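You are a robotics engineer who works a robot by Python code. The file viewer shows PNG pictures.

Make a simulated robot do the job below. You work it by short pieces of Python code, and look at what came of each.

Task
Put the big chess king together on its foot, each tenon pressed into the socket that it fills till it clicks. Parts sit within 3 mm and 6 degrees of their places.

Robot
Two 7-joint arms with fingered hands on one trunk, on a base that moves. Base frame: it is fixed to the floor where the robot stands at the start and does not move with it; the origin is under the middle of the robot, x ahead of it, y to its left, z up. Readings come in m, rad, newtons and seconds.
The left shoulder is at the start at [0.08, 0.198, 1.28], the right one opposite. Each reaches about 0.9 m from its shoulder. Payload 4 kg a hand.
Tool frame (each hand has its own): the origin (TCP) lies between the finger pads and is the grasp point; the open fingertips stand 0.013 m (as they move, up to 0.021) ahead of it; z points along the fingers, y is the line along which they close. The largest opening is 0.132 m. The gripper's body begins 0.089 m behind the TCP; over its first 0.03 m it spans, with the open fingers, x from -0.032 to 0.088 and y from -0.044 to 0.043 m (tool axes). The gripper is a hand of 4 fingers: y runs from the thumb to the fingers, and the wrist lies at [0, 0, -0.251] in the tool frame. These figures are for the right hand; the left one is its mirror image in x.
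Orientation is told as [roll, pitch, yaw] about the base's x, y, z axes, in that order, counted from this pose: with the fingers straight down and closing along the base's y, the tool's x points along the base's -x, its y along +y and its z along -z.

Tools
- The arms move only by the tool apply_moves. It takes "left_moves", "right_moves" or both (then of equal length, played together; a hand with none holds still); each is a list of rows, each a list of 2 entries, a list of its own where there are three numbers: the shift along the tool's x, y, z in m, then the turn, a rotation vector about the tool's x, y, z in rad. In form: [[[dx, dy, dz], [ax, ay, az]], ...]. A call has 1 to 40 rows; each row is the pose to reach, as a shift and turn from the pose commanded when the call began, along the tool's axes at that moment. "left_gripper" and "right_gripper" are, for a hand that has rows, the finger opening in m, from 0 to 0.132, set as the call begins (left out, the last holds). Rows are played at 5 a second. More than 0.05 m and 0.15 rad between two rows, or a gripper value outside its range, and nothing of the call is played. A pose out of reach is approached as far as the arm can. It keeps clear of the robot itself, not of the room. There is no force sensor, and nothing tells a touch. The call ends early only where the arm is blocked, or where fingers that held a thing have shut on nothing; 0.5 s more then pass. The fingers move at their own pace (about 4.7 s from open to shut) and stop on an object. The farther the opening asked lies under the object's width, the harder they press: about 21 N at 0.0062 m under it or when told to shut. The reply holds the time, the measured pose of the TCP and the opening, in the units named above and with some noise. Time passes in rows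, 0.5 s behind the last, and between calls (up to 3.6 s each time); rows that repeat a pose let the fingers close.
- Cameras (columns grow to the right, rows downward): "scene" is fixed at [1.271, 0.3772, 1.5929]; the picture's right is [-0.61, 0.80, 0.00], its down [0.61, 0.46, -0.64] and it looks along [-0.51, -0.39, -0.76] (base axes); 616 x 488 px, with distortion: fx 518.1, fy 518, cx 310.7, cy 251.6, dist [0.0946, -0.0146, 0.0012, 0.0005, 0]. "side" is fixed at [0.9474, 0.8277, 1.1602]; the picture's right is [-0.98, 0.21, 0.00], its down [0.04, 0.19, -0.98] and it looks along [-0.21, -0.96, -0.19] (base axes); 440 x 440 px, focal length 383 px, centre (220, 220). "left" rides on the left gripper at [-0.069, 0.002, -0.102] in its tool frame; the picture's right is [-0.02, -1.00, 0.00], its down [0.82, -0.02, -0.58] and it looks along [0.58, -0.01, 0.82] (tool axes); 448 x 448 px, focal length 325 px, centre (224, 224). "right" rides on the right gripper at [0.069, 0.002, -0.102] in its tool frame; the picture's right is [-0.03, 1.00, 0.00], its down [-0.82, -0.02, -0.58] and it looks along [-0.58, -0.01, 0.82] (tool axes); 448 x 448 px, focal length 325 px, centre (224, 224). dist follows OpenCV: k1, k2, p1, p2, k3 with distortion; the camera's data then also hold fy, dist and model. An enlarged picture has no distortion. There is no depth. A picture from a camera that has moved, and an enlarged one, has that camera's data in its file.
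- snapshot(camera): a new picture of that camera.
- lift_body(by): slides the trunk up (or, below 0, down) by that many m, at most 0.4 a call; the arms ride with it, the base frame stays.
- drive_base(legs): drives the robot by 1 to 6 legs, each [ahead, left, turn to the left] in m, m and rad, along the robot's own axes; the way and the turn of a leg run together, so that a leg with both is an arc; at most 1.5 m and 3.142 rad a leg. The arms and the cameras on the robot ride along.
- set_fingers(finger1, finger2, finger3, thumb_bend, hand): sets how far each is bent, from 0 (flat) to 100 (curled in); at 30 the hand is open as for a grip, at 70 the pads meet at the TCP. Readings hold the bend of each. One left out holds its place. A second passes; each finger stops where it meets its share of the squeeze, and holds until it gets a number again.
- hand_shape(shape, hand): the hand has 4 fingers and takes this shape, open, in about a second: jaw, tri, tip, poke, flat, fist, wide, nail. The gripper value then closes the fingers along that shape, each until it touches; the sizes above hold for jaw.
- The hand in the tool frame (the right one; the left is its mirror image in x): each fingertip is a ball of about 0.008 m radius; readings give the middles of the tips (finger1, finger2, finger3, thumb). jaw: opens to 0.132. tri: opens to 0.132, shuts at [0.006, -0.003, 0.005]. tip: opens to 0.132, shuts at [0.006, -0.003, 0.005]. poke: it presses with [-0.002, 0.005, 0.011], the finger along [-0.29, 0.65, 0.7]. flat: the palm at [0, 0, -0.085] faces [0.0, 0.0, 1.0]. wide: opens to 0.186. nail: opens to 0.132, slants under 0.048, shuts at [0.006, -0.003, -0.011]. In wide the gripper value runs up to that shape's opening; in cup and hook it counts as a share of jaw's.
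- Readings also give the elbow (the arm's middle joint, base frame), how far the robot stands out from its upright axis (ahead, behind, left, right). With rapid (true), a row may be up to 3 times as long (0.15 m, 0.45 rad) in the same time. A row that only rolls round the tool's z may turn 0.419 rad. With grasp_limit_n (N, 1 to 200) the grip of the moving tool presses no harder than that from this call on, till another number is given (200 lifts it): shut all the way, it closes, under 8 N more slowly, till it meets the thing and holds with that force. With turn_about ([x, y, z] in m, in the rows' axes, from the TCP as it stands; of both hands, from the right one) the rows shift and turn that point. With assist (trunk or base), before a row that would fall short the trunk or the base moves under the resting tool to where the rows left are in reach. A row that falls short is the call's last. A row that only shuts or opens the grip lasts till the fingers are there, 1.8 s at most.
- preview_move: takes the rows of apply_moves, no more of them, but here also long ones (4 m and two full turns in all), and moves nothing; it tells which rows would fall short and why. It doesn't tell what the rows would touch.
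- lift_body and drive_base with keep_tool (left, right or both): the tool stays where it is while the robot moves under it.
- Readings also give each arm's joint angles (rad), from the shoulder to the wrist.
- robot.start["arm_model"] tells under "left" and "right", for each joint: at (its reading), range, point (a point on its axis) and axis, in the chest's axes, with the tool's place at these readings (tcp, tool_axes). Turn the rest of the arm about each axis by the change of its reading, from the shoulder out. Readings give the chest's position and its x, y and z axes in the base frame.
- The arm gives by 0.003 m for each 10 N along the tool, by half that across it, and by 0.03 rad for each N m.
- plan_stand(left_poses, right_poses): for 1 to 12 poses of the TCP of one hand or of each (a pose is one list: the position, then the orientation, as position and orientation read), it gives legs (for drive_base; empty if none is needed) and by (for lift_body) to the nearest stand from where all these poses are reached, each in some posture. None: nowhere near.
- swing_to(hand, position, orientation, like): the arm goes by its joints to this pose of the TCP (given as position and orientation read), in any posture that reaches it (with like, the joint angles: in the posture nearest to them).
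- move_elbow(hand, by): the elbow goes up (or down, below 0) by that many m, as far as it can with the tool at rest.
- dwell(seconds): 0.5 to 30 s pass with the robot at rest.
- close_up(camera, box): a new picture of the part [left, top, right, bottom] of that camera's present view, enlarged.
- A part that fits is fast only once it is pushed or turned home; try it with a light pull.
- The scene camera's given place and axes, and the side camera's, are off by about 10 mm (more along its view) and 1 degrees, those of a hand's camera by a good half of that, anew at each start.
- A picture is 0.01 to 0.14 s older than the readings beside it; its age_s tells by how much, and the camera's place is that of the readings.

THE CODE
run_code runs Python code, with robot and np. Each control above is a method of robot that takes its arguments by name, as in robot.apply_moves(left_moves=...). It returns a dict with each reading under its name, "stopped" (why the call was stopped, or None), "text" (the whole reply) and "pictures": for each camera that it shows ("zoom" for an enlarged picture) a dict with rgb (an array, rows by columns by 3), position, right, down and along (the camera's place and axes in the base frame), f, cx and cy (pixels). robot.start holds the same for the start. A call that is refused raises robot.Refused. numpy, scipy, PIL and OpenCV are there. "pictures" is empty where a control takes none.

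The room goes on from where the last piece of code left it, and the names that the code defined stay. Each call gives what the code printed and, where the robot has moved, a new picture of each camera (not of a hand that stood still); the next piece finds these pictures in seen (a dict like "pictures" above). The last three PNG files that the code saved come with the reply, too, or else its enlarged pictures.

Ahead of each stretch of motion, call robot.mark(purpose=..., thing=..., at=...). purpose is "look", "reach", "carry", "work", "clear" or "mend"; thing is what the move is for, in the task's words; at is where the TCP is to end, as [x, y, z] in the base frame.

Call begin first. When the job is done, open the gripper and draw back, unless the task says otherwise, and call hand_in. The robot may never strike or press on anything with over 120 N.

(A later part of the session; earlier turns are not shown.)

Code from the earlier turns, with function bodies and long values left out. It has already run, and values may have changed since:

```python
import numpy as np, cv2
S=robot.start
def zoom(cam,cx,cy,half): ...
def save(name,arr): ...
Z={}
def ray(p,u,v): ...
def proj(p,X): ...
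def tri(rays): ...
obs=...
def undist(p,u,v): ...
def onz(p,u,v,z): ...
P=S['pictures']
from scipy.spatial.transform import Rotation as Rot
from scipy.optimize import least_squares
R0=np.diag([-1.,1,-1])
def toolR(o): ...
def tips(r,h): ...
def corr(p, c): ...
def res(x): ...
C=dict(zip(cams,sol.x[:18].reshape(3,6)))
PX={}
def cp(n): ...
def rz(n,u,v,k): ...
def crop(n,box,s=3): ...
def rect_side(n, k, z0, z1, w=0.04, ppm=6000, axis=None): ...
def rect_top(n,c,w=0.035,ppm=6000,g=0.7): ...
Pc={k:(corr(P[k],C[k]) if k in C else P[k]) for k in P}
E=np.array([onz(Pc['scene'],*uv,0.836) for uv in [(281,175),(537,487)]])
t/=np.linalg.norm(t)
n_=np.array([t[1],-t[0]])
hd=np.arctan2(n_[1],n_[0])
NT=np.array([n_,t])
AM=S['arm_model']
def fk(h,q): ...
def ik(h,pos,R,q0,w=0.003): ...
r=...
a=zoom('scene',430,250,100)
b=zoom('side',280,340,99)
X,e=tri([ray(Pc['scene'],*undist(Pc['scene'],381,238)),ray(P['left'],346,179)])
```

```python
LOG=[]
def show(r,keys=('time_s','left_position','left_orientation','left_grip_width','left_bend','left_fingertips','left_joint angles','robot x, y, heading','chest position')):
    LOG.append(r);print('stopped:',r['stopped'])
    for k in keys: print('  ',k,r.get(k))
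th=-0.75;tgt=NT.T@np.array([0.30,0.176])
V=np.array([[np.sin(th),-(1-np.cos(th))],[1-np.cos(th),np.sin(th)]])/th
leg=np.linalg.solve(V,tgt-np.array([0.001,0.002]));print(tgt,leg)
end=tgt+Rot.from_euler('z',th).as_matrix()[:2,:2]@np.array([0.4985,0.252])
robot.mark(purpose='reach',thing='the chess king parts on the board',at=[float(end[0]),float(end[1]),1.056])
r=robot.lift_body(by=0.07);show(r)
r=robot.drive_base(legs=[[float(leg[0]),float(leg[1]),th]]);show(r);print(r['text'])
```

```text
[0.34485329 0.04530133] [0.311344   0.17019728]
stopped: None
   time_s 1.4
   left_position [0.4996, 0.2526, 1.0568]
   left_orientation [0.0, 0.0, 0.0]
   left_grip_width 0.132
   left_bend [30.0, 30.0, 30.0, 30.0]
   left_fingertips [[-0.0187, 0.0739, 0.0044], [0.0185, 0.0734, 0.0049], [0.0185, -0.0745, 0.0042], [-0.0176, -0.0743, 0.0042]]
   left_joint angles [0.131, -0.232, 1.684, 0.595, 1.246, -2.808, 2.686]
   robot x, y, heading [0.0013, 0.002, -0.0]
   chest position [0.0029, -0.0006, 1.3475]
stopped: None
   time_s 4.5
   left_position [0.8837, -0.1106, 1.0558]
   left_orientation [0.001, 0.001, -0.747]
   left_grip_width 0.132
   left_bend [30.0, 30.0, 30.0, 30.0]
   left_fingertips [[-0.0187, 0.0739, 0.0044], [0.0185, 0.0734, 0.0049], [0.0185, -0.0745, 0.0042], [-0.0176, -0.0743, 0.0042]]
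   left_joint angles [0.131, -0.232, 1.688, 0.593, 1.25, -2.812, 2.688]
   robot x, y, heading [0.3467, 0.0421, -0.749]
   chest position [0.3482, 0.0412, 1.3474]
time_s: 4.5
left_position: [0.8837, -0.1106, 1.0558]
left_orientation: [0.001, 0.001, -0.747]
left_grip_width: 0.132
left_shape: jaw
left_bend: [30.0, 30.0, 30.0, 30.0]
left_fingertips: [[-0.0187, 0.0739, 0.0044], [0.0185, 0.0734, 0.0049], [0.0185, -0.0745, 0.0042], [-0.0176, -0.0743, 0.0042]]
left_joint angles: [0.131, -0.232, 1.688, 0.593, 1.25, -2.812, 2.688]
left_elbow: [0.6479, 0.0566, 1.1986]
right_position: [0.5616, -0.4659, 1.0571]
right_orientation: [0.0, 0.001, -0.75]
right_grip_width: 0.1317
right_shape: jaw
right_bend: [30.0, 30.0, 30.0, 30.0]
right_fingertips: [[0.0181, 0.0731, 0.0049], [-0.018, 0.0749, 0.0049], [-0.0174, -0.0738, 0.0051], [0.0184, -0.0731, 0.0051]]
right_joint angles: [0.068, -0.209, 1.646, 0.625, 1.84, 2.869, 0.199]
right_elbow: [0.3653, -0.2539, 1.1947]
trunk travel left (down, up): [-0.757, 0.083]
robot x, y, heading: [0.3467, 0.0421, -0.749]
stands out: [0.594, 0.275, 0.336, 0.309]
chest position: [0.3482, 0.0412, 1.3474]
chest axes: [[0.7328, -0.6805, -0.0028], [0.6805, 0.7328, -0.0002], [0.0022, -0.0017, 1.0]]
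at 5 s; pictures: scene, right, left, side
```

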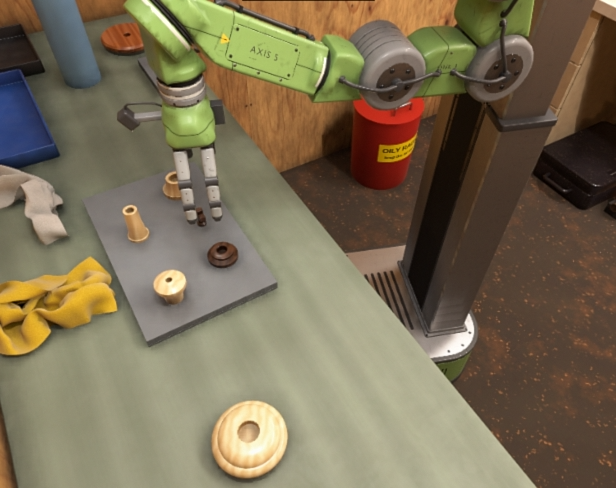

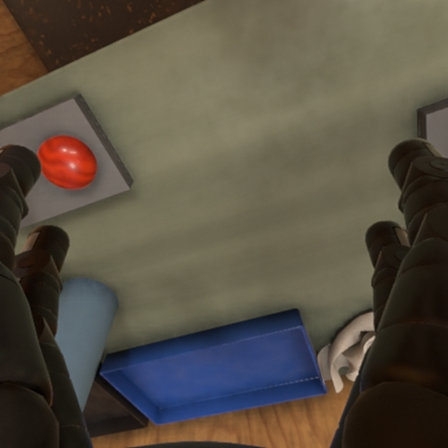

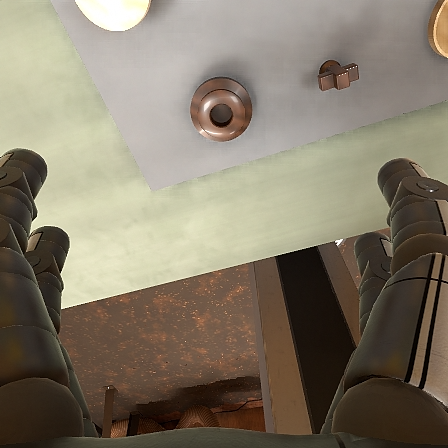

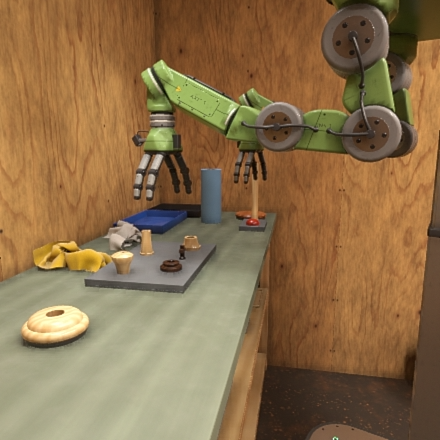

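```python
STN={}  # station -> readings
def zm(name,cam,X,halfm=None,halfpx=None,stn=None):
    p=robot.snapshot(camera=cam)['pictures'][cam];shp=p['rgb'].shape
    q=corr(p,C[cam]) if cam in C else p
    uv=proj(q,X)[0];dist=(np.array(X)-q['position'])@q['along']
    hw=max(shp[1]/12.,halfpx or halfm*p['f']/dist);hh=hw*shp[0]/shp[1]
    u=np.clip(uv[0],hw,shp[1]-hw);v=np.clip(uv[1],hh,shp[0]-hh)
    z=zoom(cam,u,v,hw);z['cam']=cam;z['stn']=stn;Z[name]=z;return z
STN[1]=r
a=zm('l1_collar','left',PX['collar'],0.04,stn=1);b=zm('l1_cross','left',PX['cross'],0.03,stn=1)
c=zm('sc1_h','scene',np.array(r['left_position']),halfpx=60,stn=1);d=zm('sd1_h','side',np.array(r['left_position']),halfpx=40,stn=1)
Z['l1']=dict(seen['left'],cam='left',stn=1)
save('a.png',np.hstack([a['rgb'],b['rgb']]));save('b.png',c['rgb']);save('c.png',d['rgb'])
print(proj(a,PX['collar']),proj(b,PX['cross']))
print(proj(cp('sc1_h'),tips(r,'left')),proj(cp('sd1_h'),tips(r,'left')))
p=seen['left'];Rt=toolR(r['left_orientation'])
print(Rt.T@(p['position']-r['left_position']),Rt.T@np.array([p['right'],p['down'],p['along']]).T)
p=P['left'];Rt=toolR(S['left_orientation'])
print(Rt.T@(p['position']-S['left_position']),Rt.T@np.array([p['right'],p['down'],p['along']]).T)
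```

```text
[[225.20396105 223.74792522]] [[223.66829644 225.0407759 ]]
[[252.58588311 432.48135419]
 [383.52564126 416.59237142]
 [351.90295967  92.21275336]
 [238.72018756 104.58828268]] [[ 73.07513049 245.06009376]
 [143.12053772 252.12527985]
 [355.14751297 217.56348728]
 [292.30487558 213.14759658]]
[-0.07008065  0.00158096 -0.1021686 ] [[-0.02386686  0.81544644  0.57828421]
 [-0.99966279 -0.01871213 -0.01494047]
 [-0.00132353 -0.57850384  0.81566416]]
[-0.0683  0.0022 -0.1026] [[-0.0245  0.8155  0.5783]
 [-0.9997 -0.0207 -0.0132]
 [ 0.0012 -0.5784  0.8158]]
at 5 s; pictures: a.png, b.png, c.png
```

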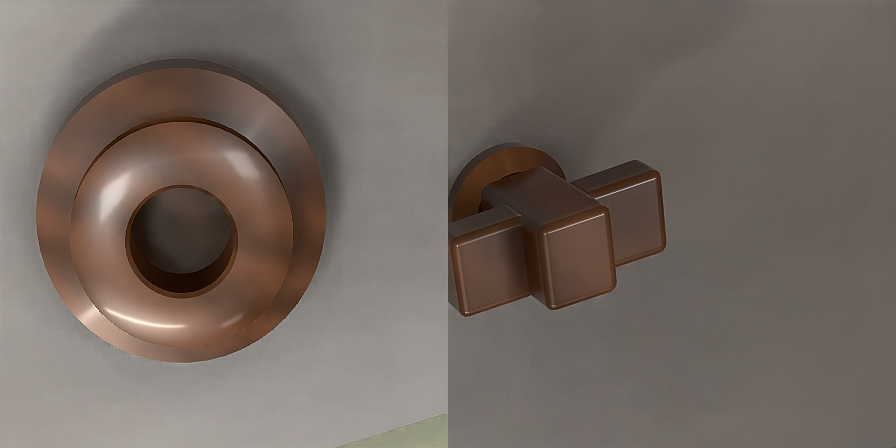

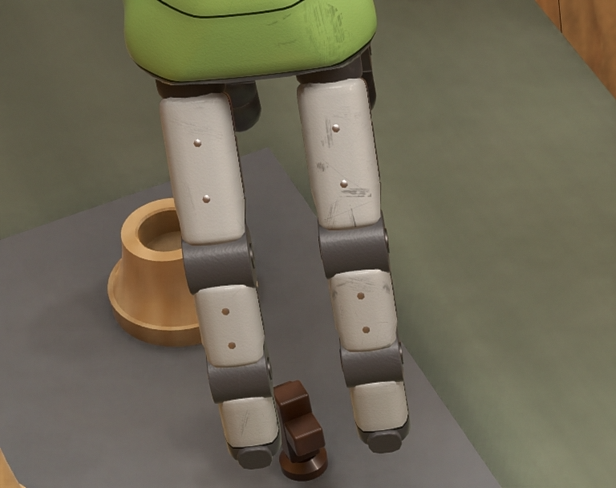

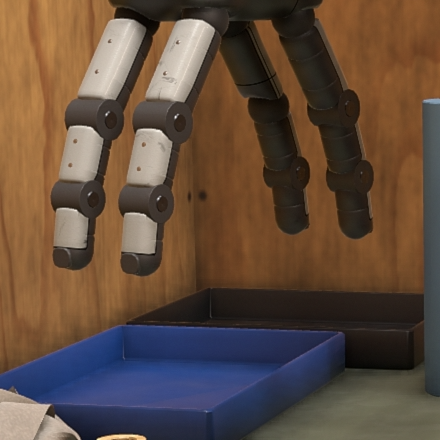

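```python
TIP0=np.array([[-0.018,0.074,0.005],[0.018,0.074,0.005],[0.018,-0.074,0.005],[-0.018,-0.074,0.005]])
LA=np.array([[-0.0242,-0.9997,0.0],[0.8155,-0.0197,-0.5784],[0.5783,-0.0140,0.8157]]).T
U,_,Vt=np.linalg.svd(LA);LA=U@Vt;LP=np.array([-0.069,0.002,-0.102])
def intool(p): 
    q=dict(p);q['position']=LP;q['right'],q['down'],q['along']=LA.T;return q
ims=[]
for nm,u,v in [('l1_fa',60,205),('l1_fb',388,210)]:
    z=zoom('left',u,v,60);z['cam']='left';z['stn']=1;Z[nm]=z
    im=(255*(z['rgb']/255.)**0.6).astype(np.uint8);q=intool(z)
    for T in TIP0:
        d=T-LP;L=np.linalg.norm(d);d/=L;e1=np.cross(d,[0,0,1.]);e1/=np.linalg.norm(e1);e2=np.cross(d,e1)
        a=np.linspace(0,6.283,40)[:,None]
        for uv in proj(q,T+0.008*(np.cos(a)*e1+np.sin(a)*e2)): cv2.circle(im,tuple(np.round(uv).astype(int)),1,(255,0,0),-1)
    print(proj(q,TIP0));ims.append(im)
save('a.png',np.hstack(ims))
z=zoom('left',338,77,38);z['cam']='left';z['stn']=1;Z['l1_cross']=z
z2=zoom('left',152,188,38);z2['cam']='left';z2['stn']=1;Z['l1_corner']=z2
z3=zoom('left',112,38,45);z3['cam']='left';z3['stn']=1;Z['l1_head']=z3
save('b.png',np.hstack([z['rgb'],z2['rgb'],z3['rgb']]))
```

```text
[[  68.97862388   67.23008717]
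 [ 178.19743477  362.71862774]
 [1482.716106    387.2441858 ]
 [1605.87830104  101.28366795]]
[[-1155.62137612    48.63008717]
 [-1046.40256523   344.11862774]
 [  258.116106     368.6441858 ]
 [  381.27830104    82.68366795]]
Traceback (most recent call last):
  File "code12", line 19, in <module>
    z3=zoom('left',112,38,45);z3['cam']='left';z3['stn']=1;Z['l1_head']=z3
  File "code2", line 5, in zoom
    r=robot.close_up(camera=cam,box=[int(round(cx-hw)),int(round(cy-hh)),int(round(cx+hw)),int(round(cy+hh))])
Refused: -7 is not a number from 0 to 448
at 5 s; pictures: a.png
```

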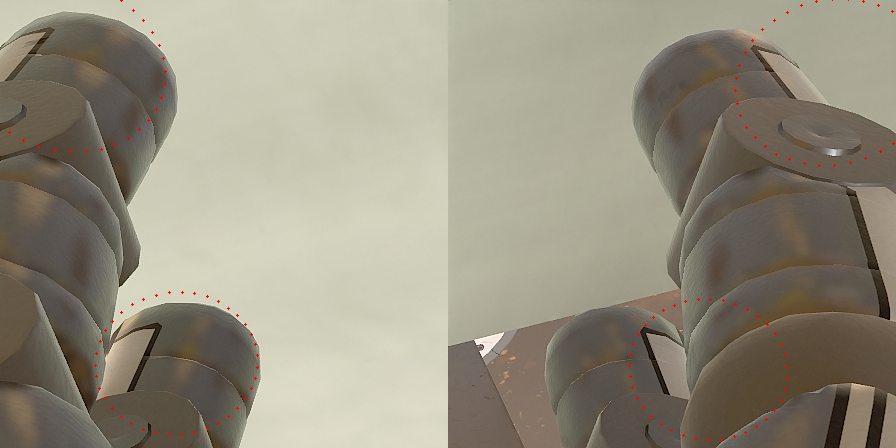

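```python
from scipy.ndimage import map_coordinates, gaussian_filter
class BA:
    def __init__(s): s.v={};s.p0={};s.sg={};s.f={}
    def add(s,k,v,sg): 
        v=np.atleast_1d(np.array(v,float));s.v[k]=v.copy();s.p0[k]=v.copy();s.sg[k]=np.ones(len(v))*sg
    def solve(s,it=6):
        ks=list(s.v);off={};n=0
        for k in ks: off[k]=n;n+=len(s.v[k])
        class Tr(dict):
            def __getitem__(d,k): d.used.add(k);return dict.__getitem__(d,k)
        for _ in range(it):
            H=np.zeros((n,n));g=np.zeros(n)
            for k in ks:
                i=np.arange(off[k],off[k]+len(s.v[k]));H[i,i]+=1/s.sg[k]**2;g[i]+=(s.v[k]-s.p0[k])/s.sg[k]**2
            for name,f in s.f.items():
                v=Tr(s.v);v.used=set();r0=f(v);idx=[];J=[]
                for k in list(v.used):
                    for j in range(len(s.v[k])):
                        w=dict(s.v);w[k]=s.v[k].copy();w[k][j]+=1e-6;J.append((f(w)-r0)/1e-6);idx.append(off[k]+j)
                J=np.array(J).T;idx=np.array(idx);sc=getattr(f,'sc',1.);wt=1/(1+(r0/(2.5*sc))**2)**0.5
                H[np.ix_(idx,idx)]+=J.T@(J*wt[:,None]);g[idx]+=J.T@(r0*wt)
            d=-np.linalg.solve(H,g)
            for k in ks: s.v[k]=s.v[k]+d[off[k]:off[k]+len(s.v[k])]
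        s.cov=np.linalg.inv(H);s.off=off;sd=np.sqrt(np.diag(s.cov));s.sd={k:sd[off[k]:off[k]+len(s.v[k])] for k in ks}
    def rep(s,*pre):
        for k in s.v:
            if any(str(k).startswith(p) for p in pre): print(k,s.v[k].round(4),'+-',(1000*s.sd[k]).round(1))
    def resid(s,thr=0):
        print({k:round(float(np.sqrt(np.mean(f(s.v)**2))/getattr(f,'sc',1.)),1) for k,f in s.f.items() if np.sqrt(np.mean(f(s.v)**2))/getattr(f,'sc',1.)>thr})
B=BA()
for c in ['scene','side','right','left']:
    B.add('cam_'+c,np.zeros(6),np.array([.007,.007,.014,.014,.014,.014])*(0.6 if c in('left','right') else 1))
    if c in C: B.v['cam_'+c]=C[c].copy()
POSE={}
def station(i,r,pic=None,pos=None,sg=0.0004):
    R=toolR(r['left_orientation']);p=np.array(r['left_position'])
    if pic is not None:
        A=np.array([pic['right'],pic['down'],pic['along']]).T;U,_,Vt=np.linalg.svd(A@LA.T+R);R=U@Vt
        p=(p+np.array(pic['position'])-R@LP)/2
    if pos is not None: p=np.array(pos)
    POSE[i]=(p,R);STN[i]=r;B.add('stn%d'%i,np.zeros(6),[sg]*3+[0.0007]*3)
def hand(v,i):
    p,R=POSE[i];c=v['stn%d'%i];return p+c[:3],Rot.from_rotvec(c[3:]).as_matrix()@R
def cam(v,n):
    p=Z[n]
    if p['cam']=='left':
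        t,R=hand(v,p['stn']);p=dict(p);p['position']=t+R@LP;p['right'],p['down'],p['along']=(R@LA).T
    return corr(p,v['cam_'+p['cam']])
def cp(n): return cam(B.v,n)
def rays(p,uv):
    d=p['along']+np.outer((uv[:,0]-p['cx'])/p['f'],p['right'])+np.outer((uv[:,1]-p['cy'])/p['f'],p['down'])
    return d/np.linalg.norm(d,axis=1)[:,None]
station(0,S,P['left']);station(1,STN[1],Z['l1'])
for k in PX: B.add('P_'+k,PX[k],0.05)
B.add('tipvis',[0,0],0.0015);B.add('rh0',[0,0,0],0.0005)
def tipsT(v): 
    a=v['tipvis'];return TIP0+np.c_[np.zeros(4),np.sign(TIP0[:,1])*a[0],np.ones(4)*a[1]]
def obs_pt(name,n,uv,fn,sg): B.f[name]=lambda v:(proj(cam(v,n),fn(v))[0]-np.array(uv))/sg
for n,u,v_,j in [('sc_rh',472,377,1),('sc_rh',419,419,0),('sc_rh',136,292,3),('sc_rh',191,256,2),('sd_rh',294,361,1),('sd_rh',219,363,0),('sd_rh',107,317,3),('sd_rh',173,315,2)]:
    obs_pt(f'{n}_t{j}',n,(u,v_),lambda v,j=j:np.array(S['right_position'])+v['rh0']+R0@tipsT(v)[j],2.5)
for n,u,v_,j,i in [('sc_lh',78,258,3,0),('sc_lh',461,425,0,0),('sd_lh',90,281,3,0),('sd_lh',174,276,2,0),('sd_lh',363,392,0,0),('sd1_h',74,250,0,1),('sd1_h',141,256,1,1),('sd1_h',355,221,2,1),('sd1_h',293,217,3,1),('sc1_h',254,437,0,1),('sc1_h',383,421,1,1)]:
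    obs_pt(f'{n}_t{j}',n,(u,v_),lambda v,j=j,i=i:hand(v,i)[0]+hand(v,i)[1]@tipsT(v)[j],2.5)
for n,u,v_ in obs['cross']+[('r_cross',674-448,319)]: obs_pt(n+'_cross',n,(u,v_),lambda v:v['P_cross'],2)
for k in obs:
    if k!='cross':
        for n,u,v_ in obs[k]: obs_pt(n+'_c_'+k,n,(u,v_),lambda v,k=k:v['P_'+k],2)
obs_pt('l1_collar_c','l1_collar',(181.5,241.5),lambda v:v['P_collar'],2)
def sil(n,uv,j,sg):
    def f(v):
        q=corr(intool(Z[n]),v['cam_left']);d=rays(q,np.array(uv,float));T=tipsT(v)[j]-q['position']
        return (np.linalg.norm(np.cross(d,T),axis=1)-0.008)/sg
    B.f[f'{n}_sil{j}']=f
sil('l1_fa',[(177,95),(160,52),(75,12)],0,0.0005);sil('l1_fa',[(260,365),(245,325),(175,303)],1,0.0005)
sil('l1_fb',[(184,105),(202,62),(285,30)],3,0.0005);sil('l1_fb',[(97,365),(112,327),(172,306)],2,0.0005)
B.solve();B.rep('cam','P_','tip','stn');B.resid(1)
print(proj(cp('l1_cross'),B.v['P_cross']))
save('b.png',np.hstack([Z['l1_cross']['rgb'],Z['l1_corner']['rgb']]))
```

```text
cam_scene [ 0.004  -0.0043 -0.015  -0.0003  0.0149 -0.0004] +- [2.7 2.3 2.  2.3 2.8 1.5]
cam_side [ 0.0014 -0.0001  0.0089  0.0091 -0.0038 -0.0007] +- [2.2 2.3 1.3 2.  2.2 1.9]
cam_right [ 0.0032  0.0013 -0.0068 -0.0033  0.0058 -0.0045] +- [2.9 3.1 4.6 6.7 6.3 6.6]
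cam_left [ 0.0032 -0.0015 -0.0112 -0.0026  0.011   0.0011] +- [1.1 1.  1.4 4.5 6.  2.8]
stn0 [ 0. -0.  0.  0.  0.  0.] +- [0.4 0.4 0.4 0.7 0.7 0.7]
stn1 [-0.0001  0.      0.     -0.      0.0001 -0.    ] +- [0.4 0.4 0.4 0.7 0.7 0.7]
P_skirt [ 0.7963 -0.3033  0.8944] +- [1.  1.6 1.8]
P_stem [ 0.9286 -0.2724  0.9263] +- [0.9 1.8 2. ]
P_collar [ 0.8731 -0.1068  0.8815] +- [0.7 0.8 1.7]
P_head [ 0.9893 -0.1128  0.909 ] +- [0.8 1.3 1.9]
P_cross [ 0.8337 -0.1997  0.8974] +- [0.8 1.1 1.7]
P_foot [1.0941 0.1516 0.8778] +- [0.9 1.2 2. ]
tipvis [0.0002 0.0007] +- [0.3 1.4]
{}
[[265.40765494 248.26645531]]
at 5 s; pictures: b.png
```

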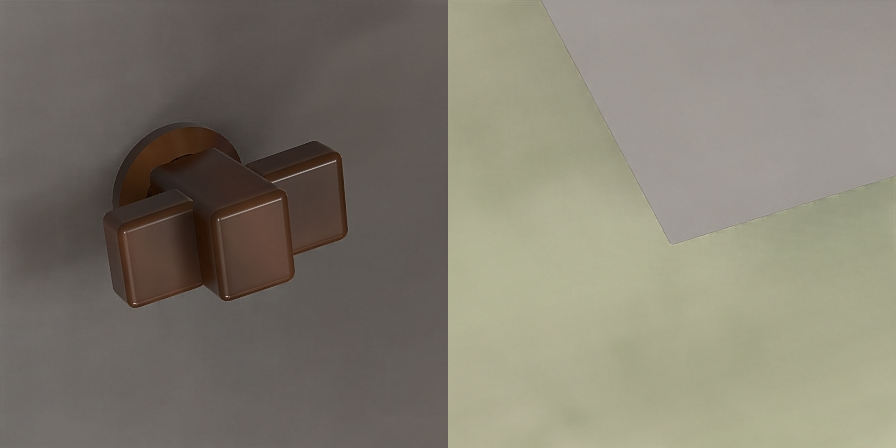

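```python
obs_pt('l1_cross_c','l1_cross',(254,246),lambda v:v['P_cross'],3)
PROF={'skirt':[(0,.0187),(-.014,.021),(-.024,.025),(-.0279,.0275),(-.028,.0295),(-.038,.0295)],
'stem':[(0,.0127),(-.025,.0135),(-.045,.015),(-.0639,.0175),(-.064,.0195),(-.069,.0195)],
'collar':[(0,.013),(-.003,.021),(-.0095,.017),(-.0125,.0277),(-.0215,.0277),(-.025,.02)],
'head':[(0,.01),(-.0075,.026),(-.013,.026),(-.022,.021),(-.035,.017),(-.052,.0152)],
'foot':[(0,.028),(-.006,.039),(-.0165,.0447),(-.019,.051),(-.026,.054),(-.032,.05),(-.04,.05)],
'cross':[(0,.007),(-.033,.007),(-.036,.009),(-.04,.009)]}
CIR={'skirt':{'top':(.0187,0),'fl':(.0295,-.028),'bot':(.0295,-.038)},'stem':{'top':(.0127,0),'fl':(.0195,-.064),'bot':(.0195,-.069)},
'collar':{'hole':(.0105,0),'up':(.021,-.003),'low':(.0277,-.0125)},'head':{'rim':(.026,-.0075),'bot':(.0152,-.052)},'foot':{'hole':(.0158,0),'cr':(.0447,-.0165)}}
for k in CIR:
    for c,(r_,dz) in CIR[k].items(): B.add(f'c_{k}_{c}',[r_,dz],[0.003,1e-6 if dz==0 else 0.003])
def ppose(v,key,stn=None):
    # top centre and rotation (z up) of a part; 'H_' keys ride with the hand
    if key.startswith('H_'):
        t,R=hand(v,stn);h=v[key];return t+R@h[:3],R@Rot.from_rotvec([h[3],h[4],0]).as_matrix()@R0
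    return v[key],np.eye(3)
def visible(k,L,o):
    pz,pr=np.array(PROF[k][::-1]).T;d=o-L;d/=np.linalg.norm(d,axis=1)[:,None];ok=np.ones(len(L),bool)
    for s_ in np.arange(0.002,0.11,0.001):
        X=L+s_*d;rr=np.interp(X[:,2],pz,pr,left=-1,right=-1);ok&=np.hypot(X[:,0],X[:,1])>rr-0.0004+min(s_*0.08,0.0012)
    return ok
EDG={}
def edge(n,k,c,key=None,search=6,keep=None,loc=2.5,sg=0.6,add=True,rs=0.03):
    key=key or 'P_'+k;p=cp(n);stn=Z[n].get('stn');T,R=ppose(B.v,key,stn);r_,dz=B.v[f'c_{k}_{c}']
    a=np.linspace(0,2*np.pi,90,endpoint=False);U=np.c_[np.cos(a),np.sin(a),0*a];L=U*r_+[0,0,dz]
    L0=U*CIR[k][c][0]+[0,0,CIR[k][c][1]]
    ok=visible(k,L0,R.T@(p['position']-T));uv=proj(p,T+L@R.T);tn=np.roll(uv,-1,0)-np.roll(uv,1,0);nn=np.c_[tn[:,1],-tn[:,0]];nn/=np.linalg.norm(nn,axis=1)[:,None]
    H,W=p['rgb'].shape[:2];ok&=(uv[:,0]>6)&(uv[:,0]<W-6)&(uv[:,1]>6)&(uv[:,1]<H-6)
    if keep: ok&=keep(uv[:,0],uv[:,1])
    cen=uv.mean(0);uv=uv[ok];nn=nn[ok]
    if len(uv)<6: print('no edge',n,k,c);return
    im=np.sqrt(p['rgb']/255.);gx=gaussian_filter(im,(1,1,0),order=(0,1,0));gy=gaussian_filter(im,(1,1,0),order=(1,0,0))
    def G(q):
        co=[q[...,1]-0.5,q[...,0]-0.5]
        return np.sqrt(sum((map_coordinates(gx[...,j],co,order=1)*nn[:,0]+map_coordinates(gy[...,j],co,order=1)*nn[:,1])**2 for j in range(3)))
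    sh=np.array([(x,y) for x in np.arange(-search,search+.1,1.) for y in np.arange(-search,search+.1,1.)]);best=(-1,)
    for s_ in 1+np.arange(-rs,rs+1e-6,0.01):
        q=(cen+(uv-cen)*s_)[None]+sh[:,None];sc=np.sqrt(G(q)).mean(1);i=sc.argmax()
        if sc[i]>best[0]: best=(sc[i],q[i])
    q=best[1];ts=np.arange(-loc,loc+.01,0.125);g=G(q[None]+ts[:,None,None]*nn[None]);i=g.argmax(0);good=(i>0)&(i<len(ts)-1)&(g.max(0)>0.006)
    pts=(q+ts[i][:,None]*nn)[good];EDG[(n,k,c,key)]=pts;sc=min(1,np.sqrt(8/90.))
    def f(v):
        p=cam(v,n);T,R=ppose(v,key,stn);r_,dz=v[f'c_{k}_{c}'];d=rays(p,pts)@R;o=R.T@(p['position']-T)
        X=o+d*((dz-o[2])/d[:,2])[:,None];an=np.arctan2(X[:,1],X[:,0])
        def pr(an): return proj(p,T+np.c_[r_*np.cos(an),r_*np.sin(an),dz+0*an]@R.T)
        u0=pr(an);tn=pr(an+1e-3)-u0;tn/=np.linalg.norm(tn,axis=1)[:,None];e=pts-u0
        return (e[:,0]*tn[:,1]-e[:,1]*tn[:,0])/sg*sc
    f.sc=sc
    if add: B.f[f'{n}|{k}|{c}']=f
def overlay(n,g=1.0):
    p=cp(n);im=(255*(p['rgb']/255.)**g).astype(np.uint8)
    for (m,k,c,key),pts in EDG.items():
        if m!=n or f'{n}|{k}|{c}' not in B.f: continue
        T,R=ppose(B.v,key,Z[n].get('stn'));r_,dz=B.v[f'c_{k}_{c}'];a=np.linspace(0,2*np.pi,72)
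        for u in proj(p,T+np.c_[r_*np.cos(a),r_*np.sin(a),dz+0*a]@R.T): cv2.circle(im,(int(u[0]),int(u[1])),0,(255,0,0),-1)
        for u in pts: cv2.circle(im,(int(u[0]),int(u[1])),1,(0,90,255),-1)
    return im
def mosaic(ims,cols=3):
    h=max(i.shape[0] for i in ims);w=max(i.shape[1] for i in ims);rows=(len(ims)+cols-1)//cols;M=np.zeros((rows*h,min(cols,len(ims))*w,3),np.uint8)
    for j,i in enumerate(ims): M[j//cols*h:j//cols*h+i.shape[0],j%cols*w:j%cols*w+i.shape[1]]=i
    return M
views={'skirt':['sc_skirt','sd_b','r_skirt'],'stem':['sc_stem','sd_a'],'collar':['sc_collar','sd_b','r_collar','l1_collar'],'head':['sc_head','sd_a'],'foot':['sc_foot','sd_foot']}
for it in range(2):
    for k in views:
        for n in views[k]:
            for c in CIR[k]: edge(n,k,c,search=4 if it==0 else 1,rs=0.03 if it==0 else 0.01,keep=(lambda u,v:u>256) if (n=='sd_b' and k=='skirt' and c!='top') else None)
    for c in ['fl','bot']: edge('r_stem','stem',c,search=4)
    B.solve(4)
B.rep('cam','P_','tip','c_');B.resid(1)
for k in ['skirt','stem','head']: print(k,B.v['P_'+k][2]+B.v[f'c_{k}_bot'][1])
save('a.png',mosaic([overlay(n) for n in ['sc_skirt','sc_stem','sc_collar','sc_head']],2))
save('b.png',mosaic([overlay(n) for n in ['sd_a','sd_b','sd_foot','r_skirt','r_collar','l1_collar']]))
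save('c.png',overlay('sc_foot'))
```

```text
cam_scene [ 0.0006 -0.0044 -0.0143 -0.0005  0.0185 -0.0016] +- [1.5 1.6 1.7 1.4 1.5 1.2]
cam_side [ 0.002  -0.0008  0.0084  0.0085 -0.0045 -0.0007] +- [1.5 1.7 1.2 1.1 1.5 1.1]
cam_right [ 0.0031  0.0016 -0.005  -0.004   0.0061 -0.0068] +- [1.1 1.1 1.4 1.6 1.8 1.7]
cam_left [ 0.0027 -0.0014 -0.0107 -0.0022  0.0135  0.0025] +- [0.7 0.9 1.3 2.5 3.6 2.5]
P_skirt [ 0.7966 -0.3024  0.8943] +- [0.6 0.8 1.5]
P_stem [ 0.9289 -0.2711  0.9264] +- [0.6 0.8 1.5]
P_collar [ 0.8727 -0.1068  0.881 ] +- [0.5 0.5 1.5]
P_head [ 0.9897 -0.1124  0.9092] +- [0.6 0.6 1.6]
P_cross [ 0.8341 -0.1992  0.8968] +- [0.6 0.7 1.5]
P_foot [1.0943 0.1515 0.8775] +- [0.7 0.7 1.5]
tipvis [0.     0.0007] +- [0.3 1.4]
c_skirt_top [ 0.0186 -0.    ] +- [0.1 0. ]
c_skirt_fl [ 0.0291 -0.027 ] +- [0.1 0.1]
c_skirt_bot [ 0.029 -0.036] +- [0.1 0.2]
c_stem_top [ 0.0126 -0.    ] +- [0.1 0. ]
c_stem_fl [ 0.0196 -0.0633] +- [0.1 0.2]
c_stem_bot [ 0.0195 -0.0682] +- [0.1 0.2]
c_collar_hole [ 0.0104 -0.    ] +- [0. 0.]
c_collar_up [ 0.021  -0.0021] +- [0.  0.1]
c_collar_low [ 0.0279 -0.0121] +- [0.1 0.1]
c_head_rim [ 0.0261 -0.0071] +- [0.1 0.6]
c_head_bot [ 0.0151 -0.0511] +- [0.1 0.6]
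c_foot_hole [ 0.0153 -0.    ] +- [0.1 0. ]
c_foot_cr [ 0.0451 -0.0131] +- [0.1 0.1]
{'sd_a|stem|top': 1.2, 'sc_collar|collar|hole': 3.5, 'sd_b|collar|hole': 3.1, 'l1_collar|collar|hole': 1.1, 'sc_foot|foot|hole': 1.7, 'sc_foot|foot|cr': 1.3, 'sd_foot|foot|hole': 1.5, 'sd_foot|foot|cr': 1.1}
skirt 0.8582847271846528
stem 0.8581975607541477
head 0.8581454211039701
at 5 s; pictures: a.png, b.png, c.png
```

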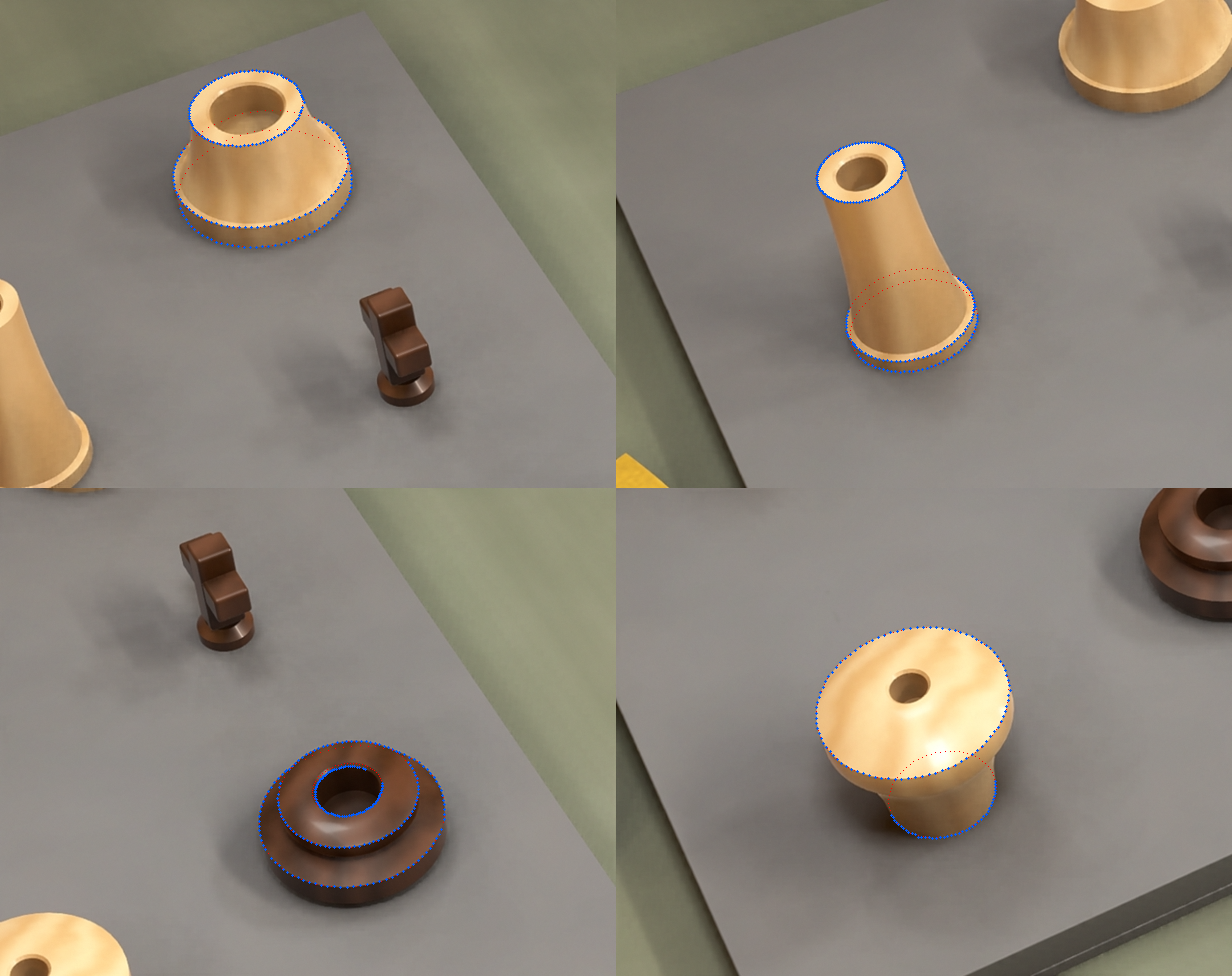

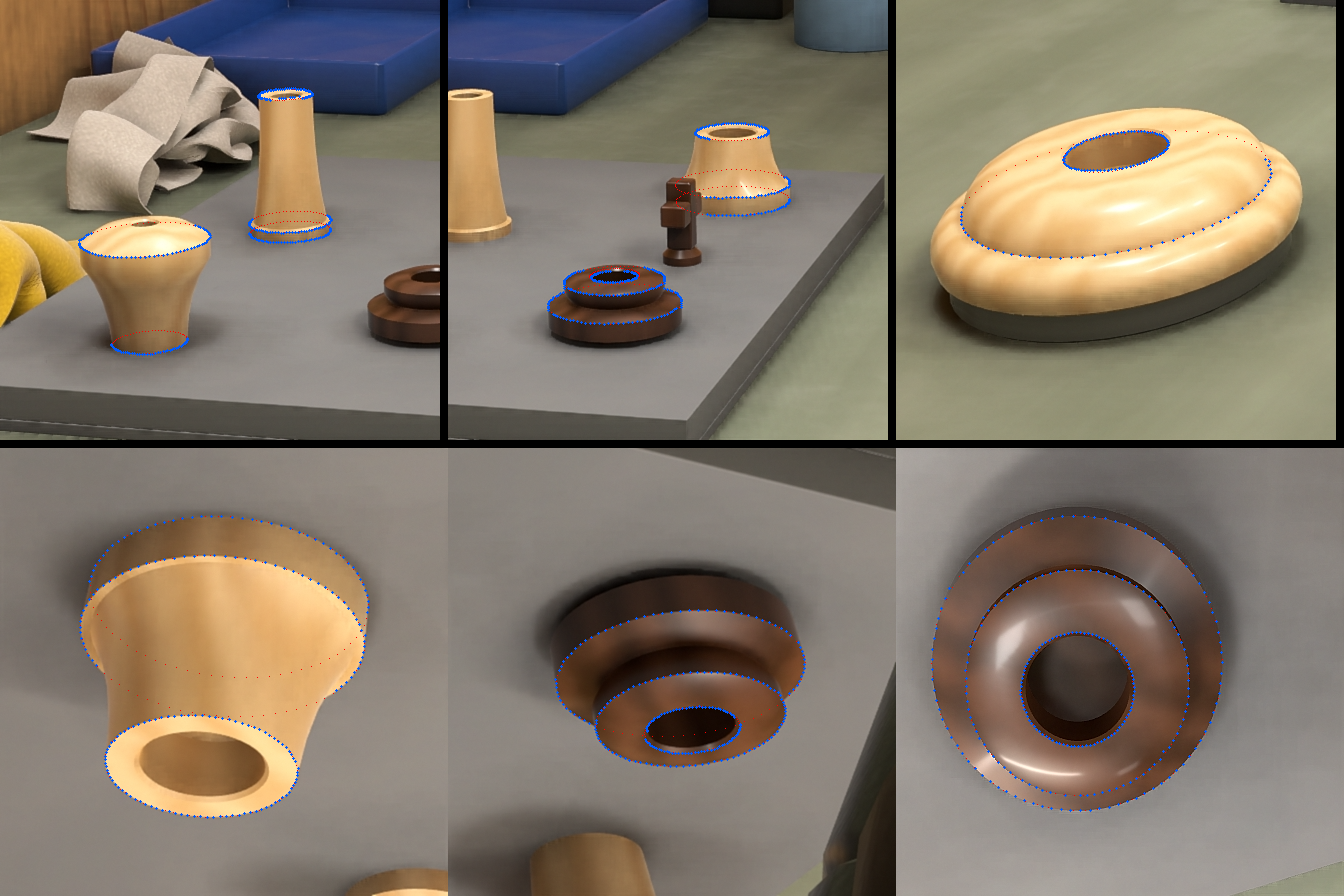

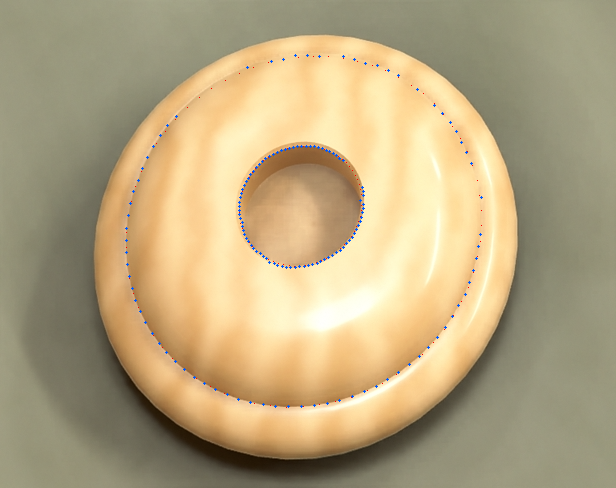

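```python
for n in ['sc_collar','sd_b','r_collar']: B.f.pop(f'{n}|collar|hole',None)
B.f.pop('sd_foot|foot|hole');B.f.pop('sd_foot|foot|cr');B.f.pop('sc_foot|foot|cr')
B.v['c_foot_hole'][0]=0.0160
edge('sc_foot','foot','hole',search=2,rs=0.0,loc=1.6)
edge('sc_foot','foot','cr',search=1,rs=0.0,keep=lambda u,v:v>u-150);edge('sd_foot','foot','cr',search=1,rs=0.0,keep=lambda u,v:(u>80)&(u<350)&(v>190))
B.solve(4);B.rep('P_','c_foot');B.resid(1)
CMD={'p':hand(B.v,1)[0].copy(),'R':toolR([0,0,-0.7485])}
def yawof(R): return Rot.from_matrix(R@R0).as_euler('xyz')[2]
def rows_of(ps,Rs):
    return [[[float(x) for x in CMD['R'].T@(p-CMD['p'])],[float(x) for x in Rot.from_matrix(CMD['R'].T@R).as_rotvec()]] for p,R in zip(ps,Rs)]
def path(ctrl,n,R1=None):
    # Bezier curve from the commanded pose, eased at both ends
    from math import comb
    c=np.array([CMD['p']]+[np.array(x,float) for x in ctrl]);m=len(c)-1;u=np.linspace(0,1,400)
    X=sum(comb(m,i)*(u**i*(1-u)**(m-i))[:,None]*c[i] for i in range(m+1));L=np.r_[0,np.cumsum(np.linalg.norm(np.diff(X,axis=0),axis=1))]
    s=(1-np.cos(np.pi*np.arange(1,n+1)/n))/2;ps=np.stack([np.interp(s*L[-1],L,X[:,j]) for j in range(3)],1)
    w=np.zeros(3) if R1 is None else Rot.from_matrix(R1@CMD['R'].T).as_rotvec()
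    return list(ps),[Rot.from_rotvec(w*x).as_matrix()@CMD['R'] for x in s]
def play(ps,Rs,g=None,prev=True,**kw):
    rows=rows_of(ps,Rs)
    if g is not None: kw['left_gripper']=g
    r=robot.apply_moves(left_moves=rows,**kw);LOG.append(r)
    CMD['p']=np.array(ps[-1]);CMD['R']=Rs[-1];rep(r)
    if r['stopped']: print(r['text']);raise RuntimeError('stopped')
    return r
def mpos(r):
    p=np.array(r['left_position']);pic=r['pictures'].get('left')
    if pic is not None: p=(p+np.array(pic['position'])-toolR(r['left_orientation'])@LP)/2
    return p
def rep(r):
    print('t',r['time_s'],'stop',r['stopped'],'cmd',CMD['p'].round(4),'meas-cmd mm',(1000*(mpos(r)-CMD['p'])).round(1),'ori',r['left_orientation'],'w',r['left_grip_width'],'bend',r['left_bend'],'chest z',r['chest position'][2])
    print('    tips',r['left_fingertips'],'q',r['left_joint angles'])
def prev(ps,Rs): print('preview:',robot.preview_move(left_moves=rows_of(ps,Rs))['text'])
def fl(x): return [float(a) for a in x]
T=B.v['P_skirt'];goal=np.r_[T[:2],0.935]
pp=path([np.r_[T[:2],1.01],goal],13);prev(*pp)
robot.mark(purpose='reach',thing='the skirt, the lowest part of the chess king',at=fl(np.r_[T[:2],0.894]))
r=play(*pp,g=0.056)
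station(2,r,r['pictures']['left'])
```

```text
P_skirt [ 0.7964 -0.3027  0.894 ] +- [0.6 0.8 1.5]
P_stem [ 0.9289 -0.2713  0.9262] +- [0.6 0.8 1.5]
P_collar [ 0.8727 -0.1069  0.8809] +- [0.5 0.5 1.5]
P_head [ 0.9897 -0.1123  0.9091] +- [0.6 0.7 1.6]
P_cross [ 0.834  -0.1994  0.8967] +- [0.6 0.7 1.5]
P_foot [1.0942 0.1516 0.8781] +- [0.7 0.8 1.6]
c_foot_hole [0.016 0.   ] +- [0.1 0. ]
c_foot_cr [ 0.0452 -0.0138] +- [0.1 0.3]
{'sd_a|stem|top': 1.2}
preview: every row is in reach
left fingertips at the last pose, as now bent (base frame): [[0.858, -0.26, 0.931], [0.832, -0.235, 0.931], [0.731, -0.344, 0.931], [0.757, -0.368, 0.931]]
t 8.1 stop None cmd [ 0.7964 -0.3027  0.935 ] meas-cmd mm [-2.4  1.4  0.7] ori [0.003, 0.001, -0.747] w 0.0553 bend [53.0, 53.0, 53.0, 53.0] chest z 1.3477
    tips [[-0.0174, 0.0362, 0.0047], [0.0182, 0.0361, 0.0052], [0.0182, -0.0358, 0.0054], [-0.0186, -0.0367, 0.0043]] q [-0.291, 0.138, 1.183, 0.412, 0.747, -2.152, 2.609]
Traceback (most recent call last):
  File "code15", line 40, in <module>
    station(2,r,r['pictures']['left'])
                ~~~~~~~~~~~~~^^^^^^^^
KeyError: 'left'
at 8 s; pictures: scene, left, side
```

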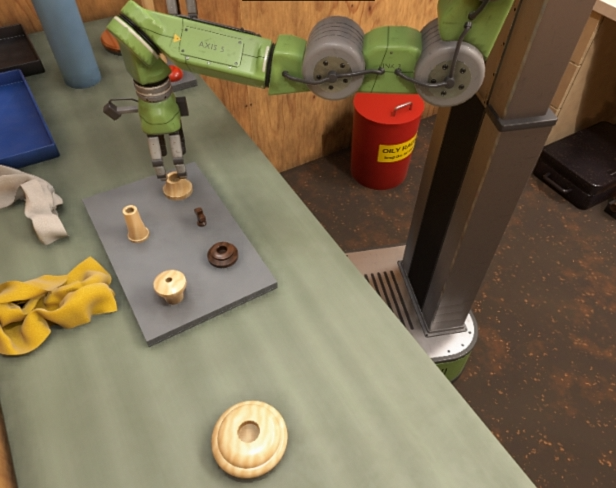

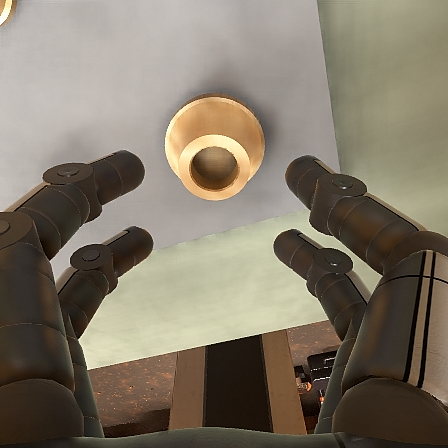

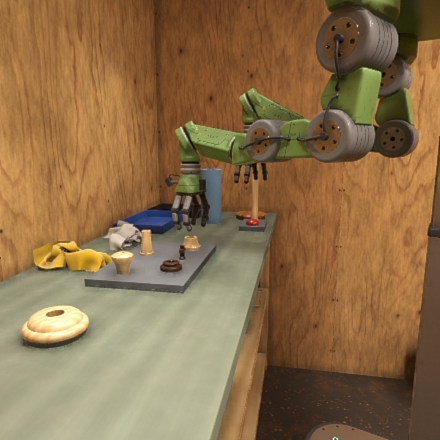

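```python
def lpic(): return robot.snapshot(camera='left')['pictures']['left']
def mpos(r):
    p=np.array(r['left_position']);pic=r.get('lpic')
    if pic is None: pic=r['lpic']=lpic()
    return (p+np.array(pic['position'])-toolR(r['left_orientation'])@LP)/2
pic=lpic();print(r['left_position'],pic['position']-toolR(r['left_orientation'])@LP,seen['left']['position']-toolR(r['left_orientation'])@LP)
print(r['text'])
station(2,r,pic)
a=zm('l2_skirt','left',B.v['P_skirt']-[0,0,.015],0.036,stn=2)
ims=[]
def tipov(n,W):
    z=Z[n];im=(255*(z['rgb']/255.)**0.6).astype(np.uint8);q=corr(intool(z),B.v['cam_left'])
    for T in TIP0*[1,(W/2+0.008)/0.074,1]:
        d=T-q['position'];L=np.linalg.norm(d);d/=L;e1=np.cross(d,[0,0,1.]);e1/=np.linalg.norm(e1);e2=np.cross(d,e1)
        a=np.linspace(0,6.283,40)[:,None]
        for uv in proj(q,T+0.008*(np.cos(a)*e1+np.sin(a)*e2)): cv2.circle(im,tuple(np.round(uv).astype(int)),1,(255,0,0),-1)
    return im
for nm,u,v in [('l2_fa',110,205),('l2_fb',315,210)]:
    z=zoom('left',u,v,66);z['cam']='left';z['stn']=2;Z[nm]=z;ims.append(tipov(nm,0.056))
print(proj(cp('l2_skirt'),B.v['P_skirt']))
edge('l2_skirt','skirt','top',search=20);edge('l2_skirt','skirt','fl',search=20)
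save('a.png',np.hstack(ims+[overlay('l2_skirt')]))
d=zm('sd2_h','side',np.array(r['left_position']),halfpx=37,stn=2);c=zm('sc2_h','scene',np.array(r['left_position']),halfpx=52,stn=2)
def tipov2(n,W):
    z=Z[n];im=(255*(z['rgb']/255.)**0.7).astype(np.uint8);im=cv2.resize(im,None,fx=2,fy=2,interpolation=cv2.INTER_CUBIC);q=cp(n);t,R=hand(B.v,z['stn'])
    for T in TIP0*[1,(W/2+0.008)/0.074,1]@R.T+t:
        d=T-q['position'];L=np.linalg.norm(d);d/=L;e1=np.cross(d,[0,0,1.]);e1/=np.linalg.norm(e1);e2=np.cross(d,e1)
        a=np.linspace(0,6.283,24)[:,None]
        for uv in proj(q,T+0.008*(np.cos(a)*e1+np.sin(a)*e2)): cv2.circle(im,tuple(np.round(2*uv).astype(int)),1,(255,0,0),-1)
    return im
save('b.png',tipov2('sd2_h',0.056))
```

```text
[0.794, -0.3013, 0.9357] [ 0.79444681 -0.29969225  0.93486351] [ 0.79444681 -0.29969225  0.93486351]
time_s: 8.1
left_position: [0.794, -0.3013, 0.9357]
left_orientation: [0.003, 0.001, -0.747]
left_grip_width: 0.0553
left_shape: jaw
left_bend: [53.0, 53.0, 53.0, 53.0]
left_fingertips: [[-0.0174, 0.0362, 0.0047], [0.0182, 0.0361, 0.0052], [0.0182, -0.0358, 0.0054], [-0.0186, -0.0367, 0.0043]]
left_joint angles: [-0.291, 0.138, 1.183, 0.412, 0.747, -2.152, 2.609]
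left_elbow: [0.636, -0.0325, 1.1757]
right_position: [0.5606, -0.4666, 1.056]
right_orientation: [0.0, 0.001, -0.75]
right_grip_width: 0.1317
right_shape: jaw
right_bend: [30.0, 30.0, 30.0, 30.0]
right_fingertips: [[0.0181, 0.0731, 0.0049], [-0.018, 0.0749, 0.0049], [-0.0174, -0.0738, 0.0051], [0.0184, -0.0731, 0.0051]]
right_joint angles: [0.068, -0.213, 1.656, 0.613, 1.861, 2.845, 0.222]
right_elbow: [0.3629, -0.2548, 1.1986]
left joints allow a turn about the tool's z of: [5.934, -0.524]
trunk travel left (down, up): [-0.757, 0.083]
robot x, y, heading: [0.3466, 0.0421, -0.749]
stands out: [0.658, 0.275, 0.282, 0.31]
chest position: [0.3469, 0.0404, 1.3477]
chest axes: [[0.7328, -0.6805, -0.0026], [0.6805, 0.7328, 0.0005], [0.0016, -0.0021, 1.0]]
[[189.55290456 283.292402  ]]
at 8 s; pictures: a.png, b.png
```

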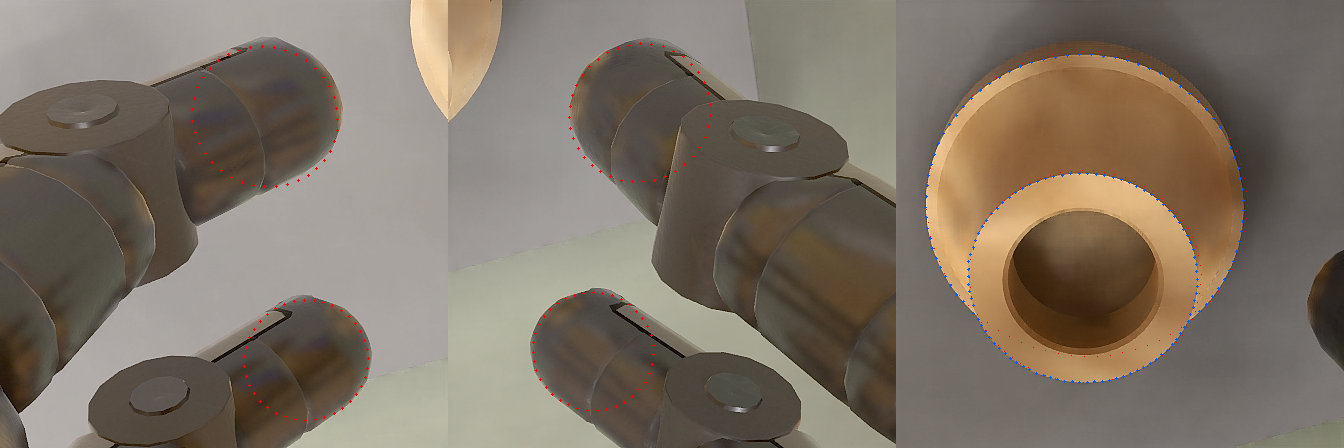

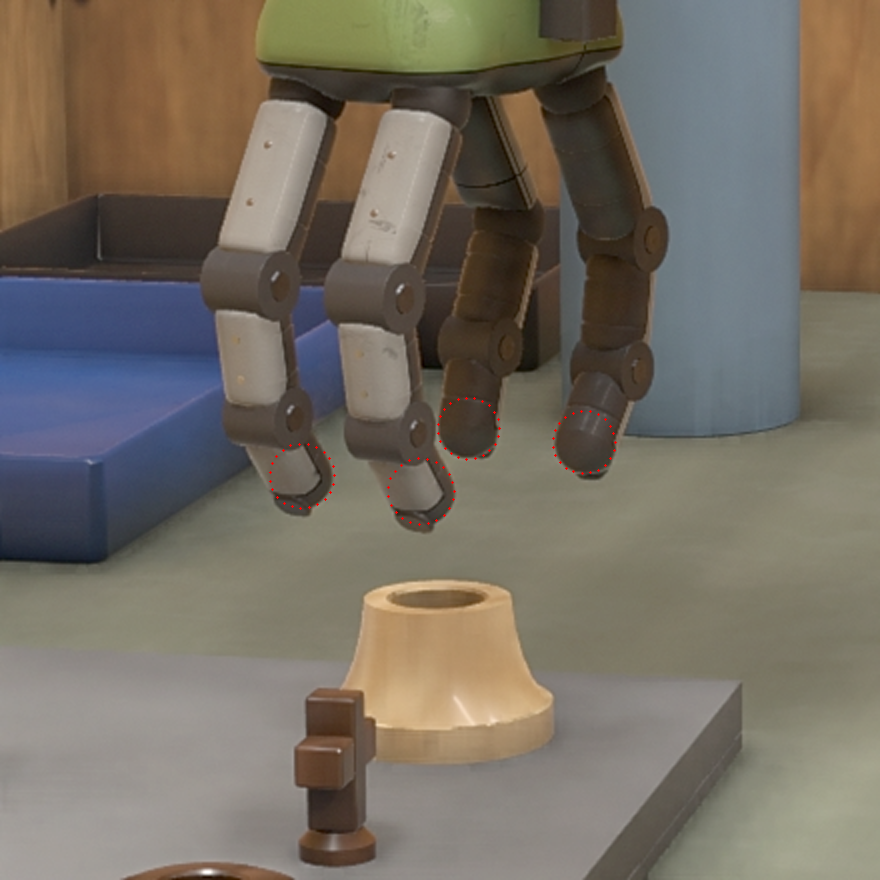

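```python
def sil(n,uv,j,sg,W=0.132):
    def f(v):
        q=corr(intool(Z[n]),v['cam_left']);d=rays(q,np.array(uv,float));T=tipsT(v)[j].copy();T[1]-=np.sign(T[1])*(0.132-W)/2;T=T-q['position']
        return (np.linalg.norm(np.cross(d,T),axis=1)-0.008)/sg
    B.f[f'{n}_sil{j}']=f
sil('l2_fa',[(342,108),(325,62),(320,162)],0,0.0003,0.056);sil('l2_fa',[(371,355),(355,318),(350,403)],1,0.0003,0.056)
sil('l2_fb',[(123,105),(143,58),(140,152)],3,0.0003,0.056);sil('l2_fb',[(83,345),(102,305),(97,388)],2,0.0003,0.056)
B.solve(4);B.rep('cam','P_','stn','tip');B.resid(1)
CMD['p']=hand(B.v,2)[0].copy();print(CMD['p'])
T=B.v['P_skirt'];g=np.r_[T[:2],T[2]-0.0045]
r=play(*path([np.r_[T[:2],0.92],g],6))
r=play([g]*3,[CMD['R']]*3,g=0.0)
station(3,r,r['lpic'])
a=zm('l3_skirt','left',T-[0,0,.015],0.04,stn=3);d=zm('sd3','side',T,halfpx=37,stn=3);c=zm('sc3','scene',T,halfpx=52,stn=3)
save('a.png',mosaic([a['rgb'],d['rgb'],c['rgb']]))
```

```text
cam_scene [ 0.0004 -0.0047 -0.0127 -0.0009  0.0191 -0.0022] +- [1.5 1.6 1.5 1.4 1.4 1. ]
cam_side [ 0.002  -0.0016  0.0096  0.0071 -0.0043 -0.0012] +- [1.4 1.7 1.1 1.1 1.3 1.1]
cam_right [ 0.003   0.0012 -0.0042 -0.004   0.0079 -0.0055] +- [1.  1.  1.4 1.6 1.7 1.7]
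cam_left [ 0.0022 -0.0013 -0.0108 -0.0023  0.0158  0.0018] +- [0.4 0.8 1.2 1.9 2.2 1.9]
stn0 [-0.     -0.0001  0.0001  0.     -0.      0.    ] +- [0.4 0.4 0.4 0.7 0.7 0.7]
stn1 [-0.0002  0.0001 -0.0003 -0.0001  0.0003 -0.0001] +- [0.3 0.3 0.3 0.7 0.7 0.7]
P_skirt [ 0.7962 -0.3019  0.8935] +- [0.4 0.4 1.4]
P_stem [ 0.9284 -0.2706  0.9257] +- [0.4 0.4 1.4]
P_collar [ 0.8723 -0.1066  0.8806] +- [0.4 0.4 1.4]
P_head [ 0.9892 -0.112   0.9088] +- [0.4 0.5 1.6]
P_cross [ 0.8338 -0.199   0.8962] +- [0.5 0.4 1.5]
P_foot [1.0936 0.1514 0.8781] +- [0.7 0.7 1.5]
tipvis [-0.0002  0.0007] +- [0.1 1.4]
stn2 [ 0.0001 -0.0002  0.0005  0.     -0.0001 -0.    ] +- [0.3 0.3 0.3 0.7 0.7 0.7]
{'sc_lh_t3': 1.2, 'sd_a|stem|top': 1.2, 'l2_fa_sil0': 1.2}
[ 0.79432144 -0.30079576  0.9357535 ]
t 9.6 stop None cmd [ 0.7962 -0.3019  0.889 ] meas-cmd mm [ 0.9  0.1 -1. ] ori [0.003, 0.001, -0.747] w 0.0553 bend [53.0, 53.0, 53.0, 53.0] chest z 1.3477
    tips [[-0.0174, 0.0362, 0.0047], [0.0182, 0.0361, 0.0052], [0.0182, -0.0358, 0.0054], [-0.0186, -0.0367, 0.0043]] q [-0.29, 0.164, 1.049, 0.424, 0.665, -2.007, 2.525]
t 11.8 stop None cmd [ 0.7962 -0.3019  0.889 ] meas-cmd mm [0.5 0.2 0.7] ori [0.003, 0.004, -0.747] w 0.0234 bend [63.0, 64.0, 63.0, 63.0] chest z 1.3477
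    tips [[-0.0188, 0.0188, 0.0054], [0.0181, 0.0183, 0.0054], [0.0178, -0.0198, 0.0057], [-0.0199, -0.0173, 0.004]] q [-0.29, 0.168, 1.049, 0.422, 0.665, -2.011, 2.527]
at 12 s; pictures: scene, left, side, a.png
```

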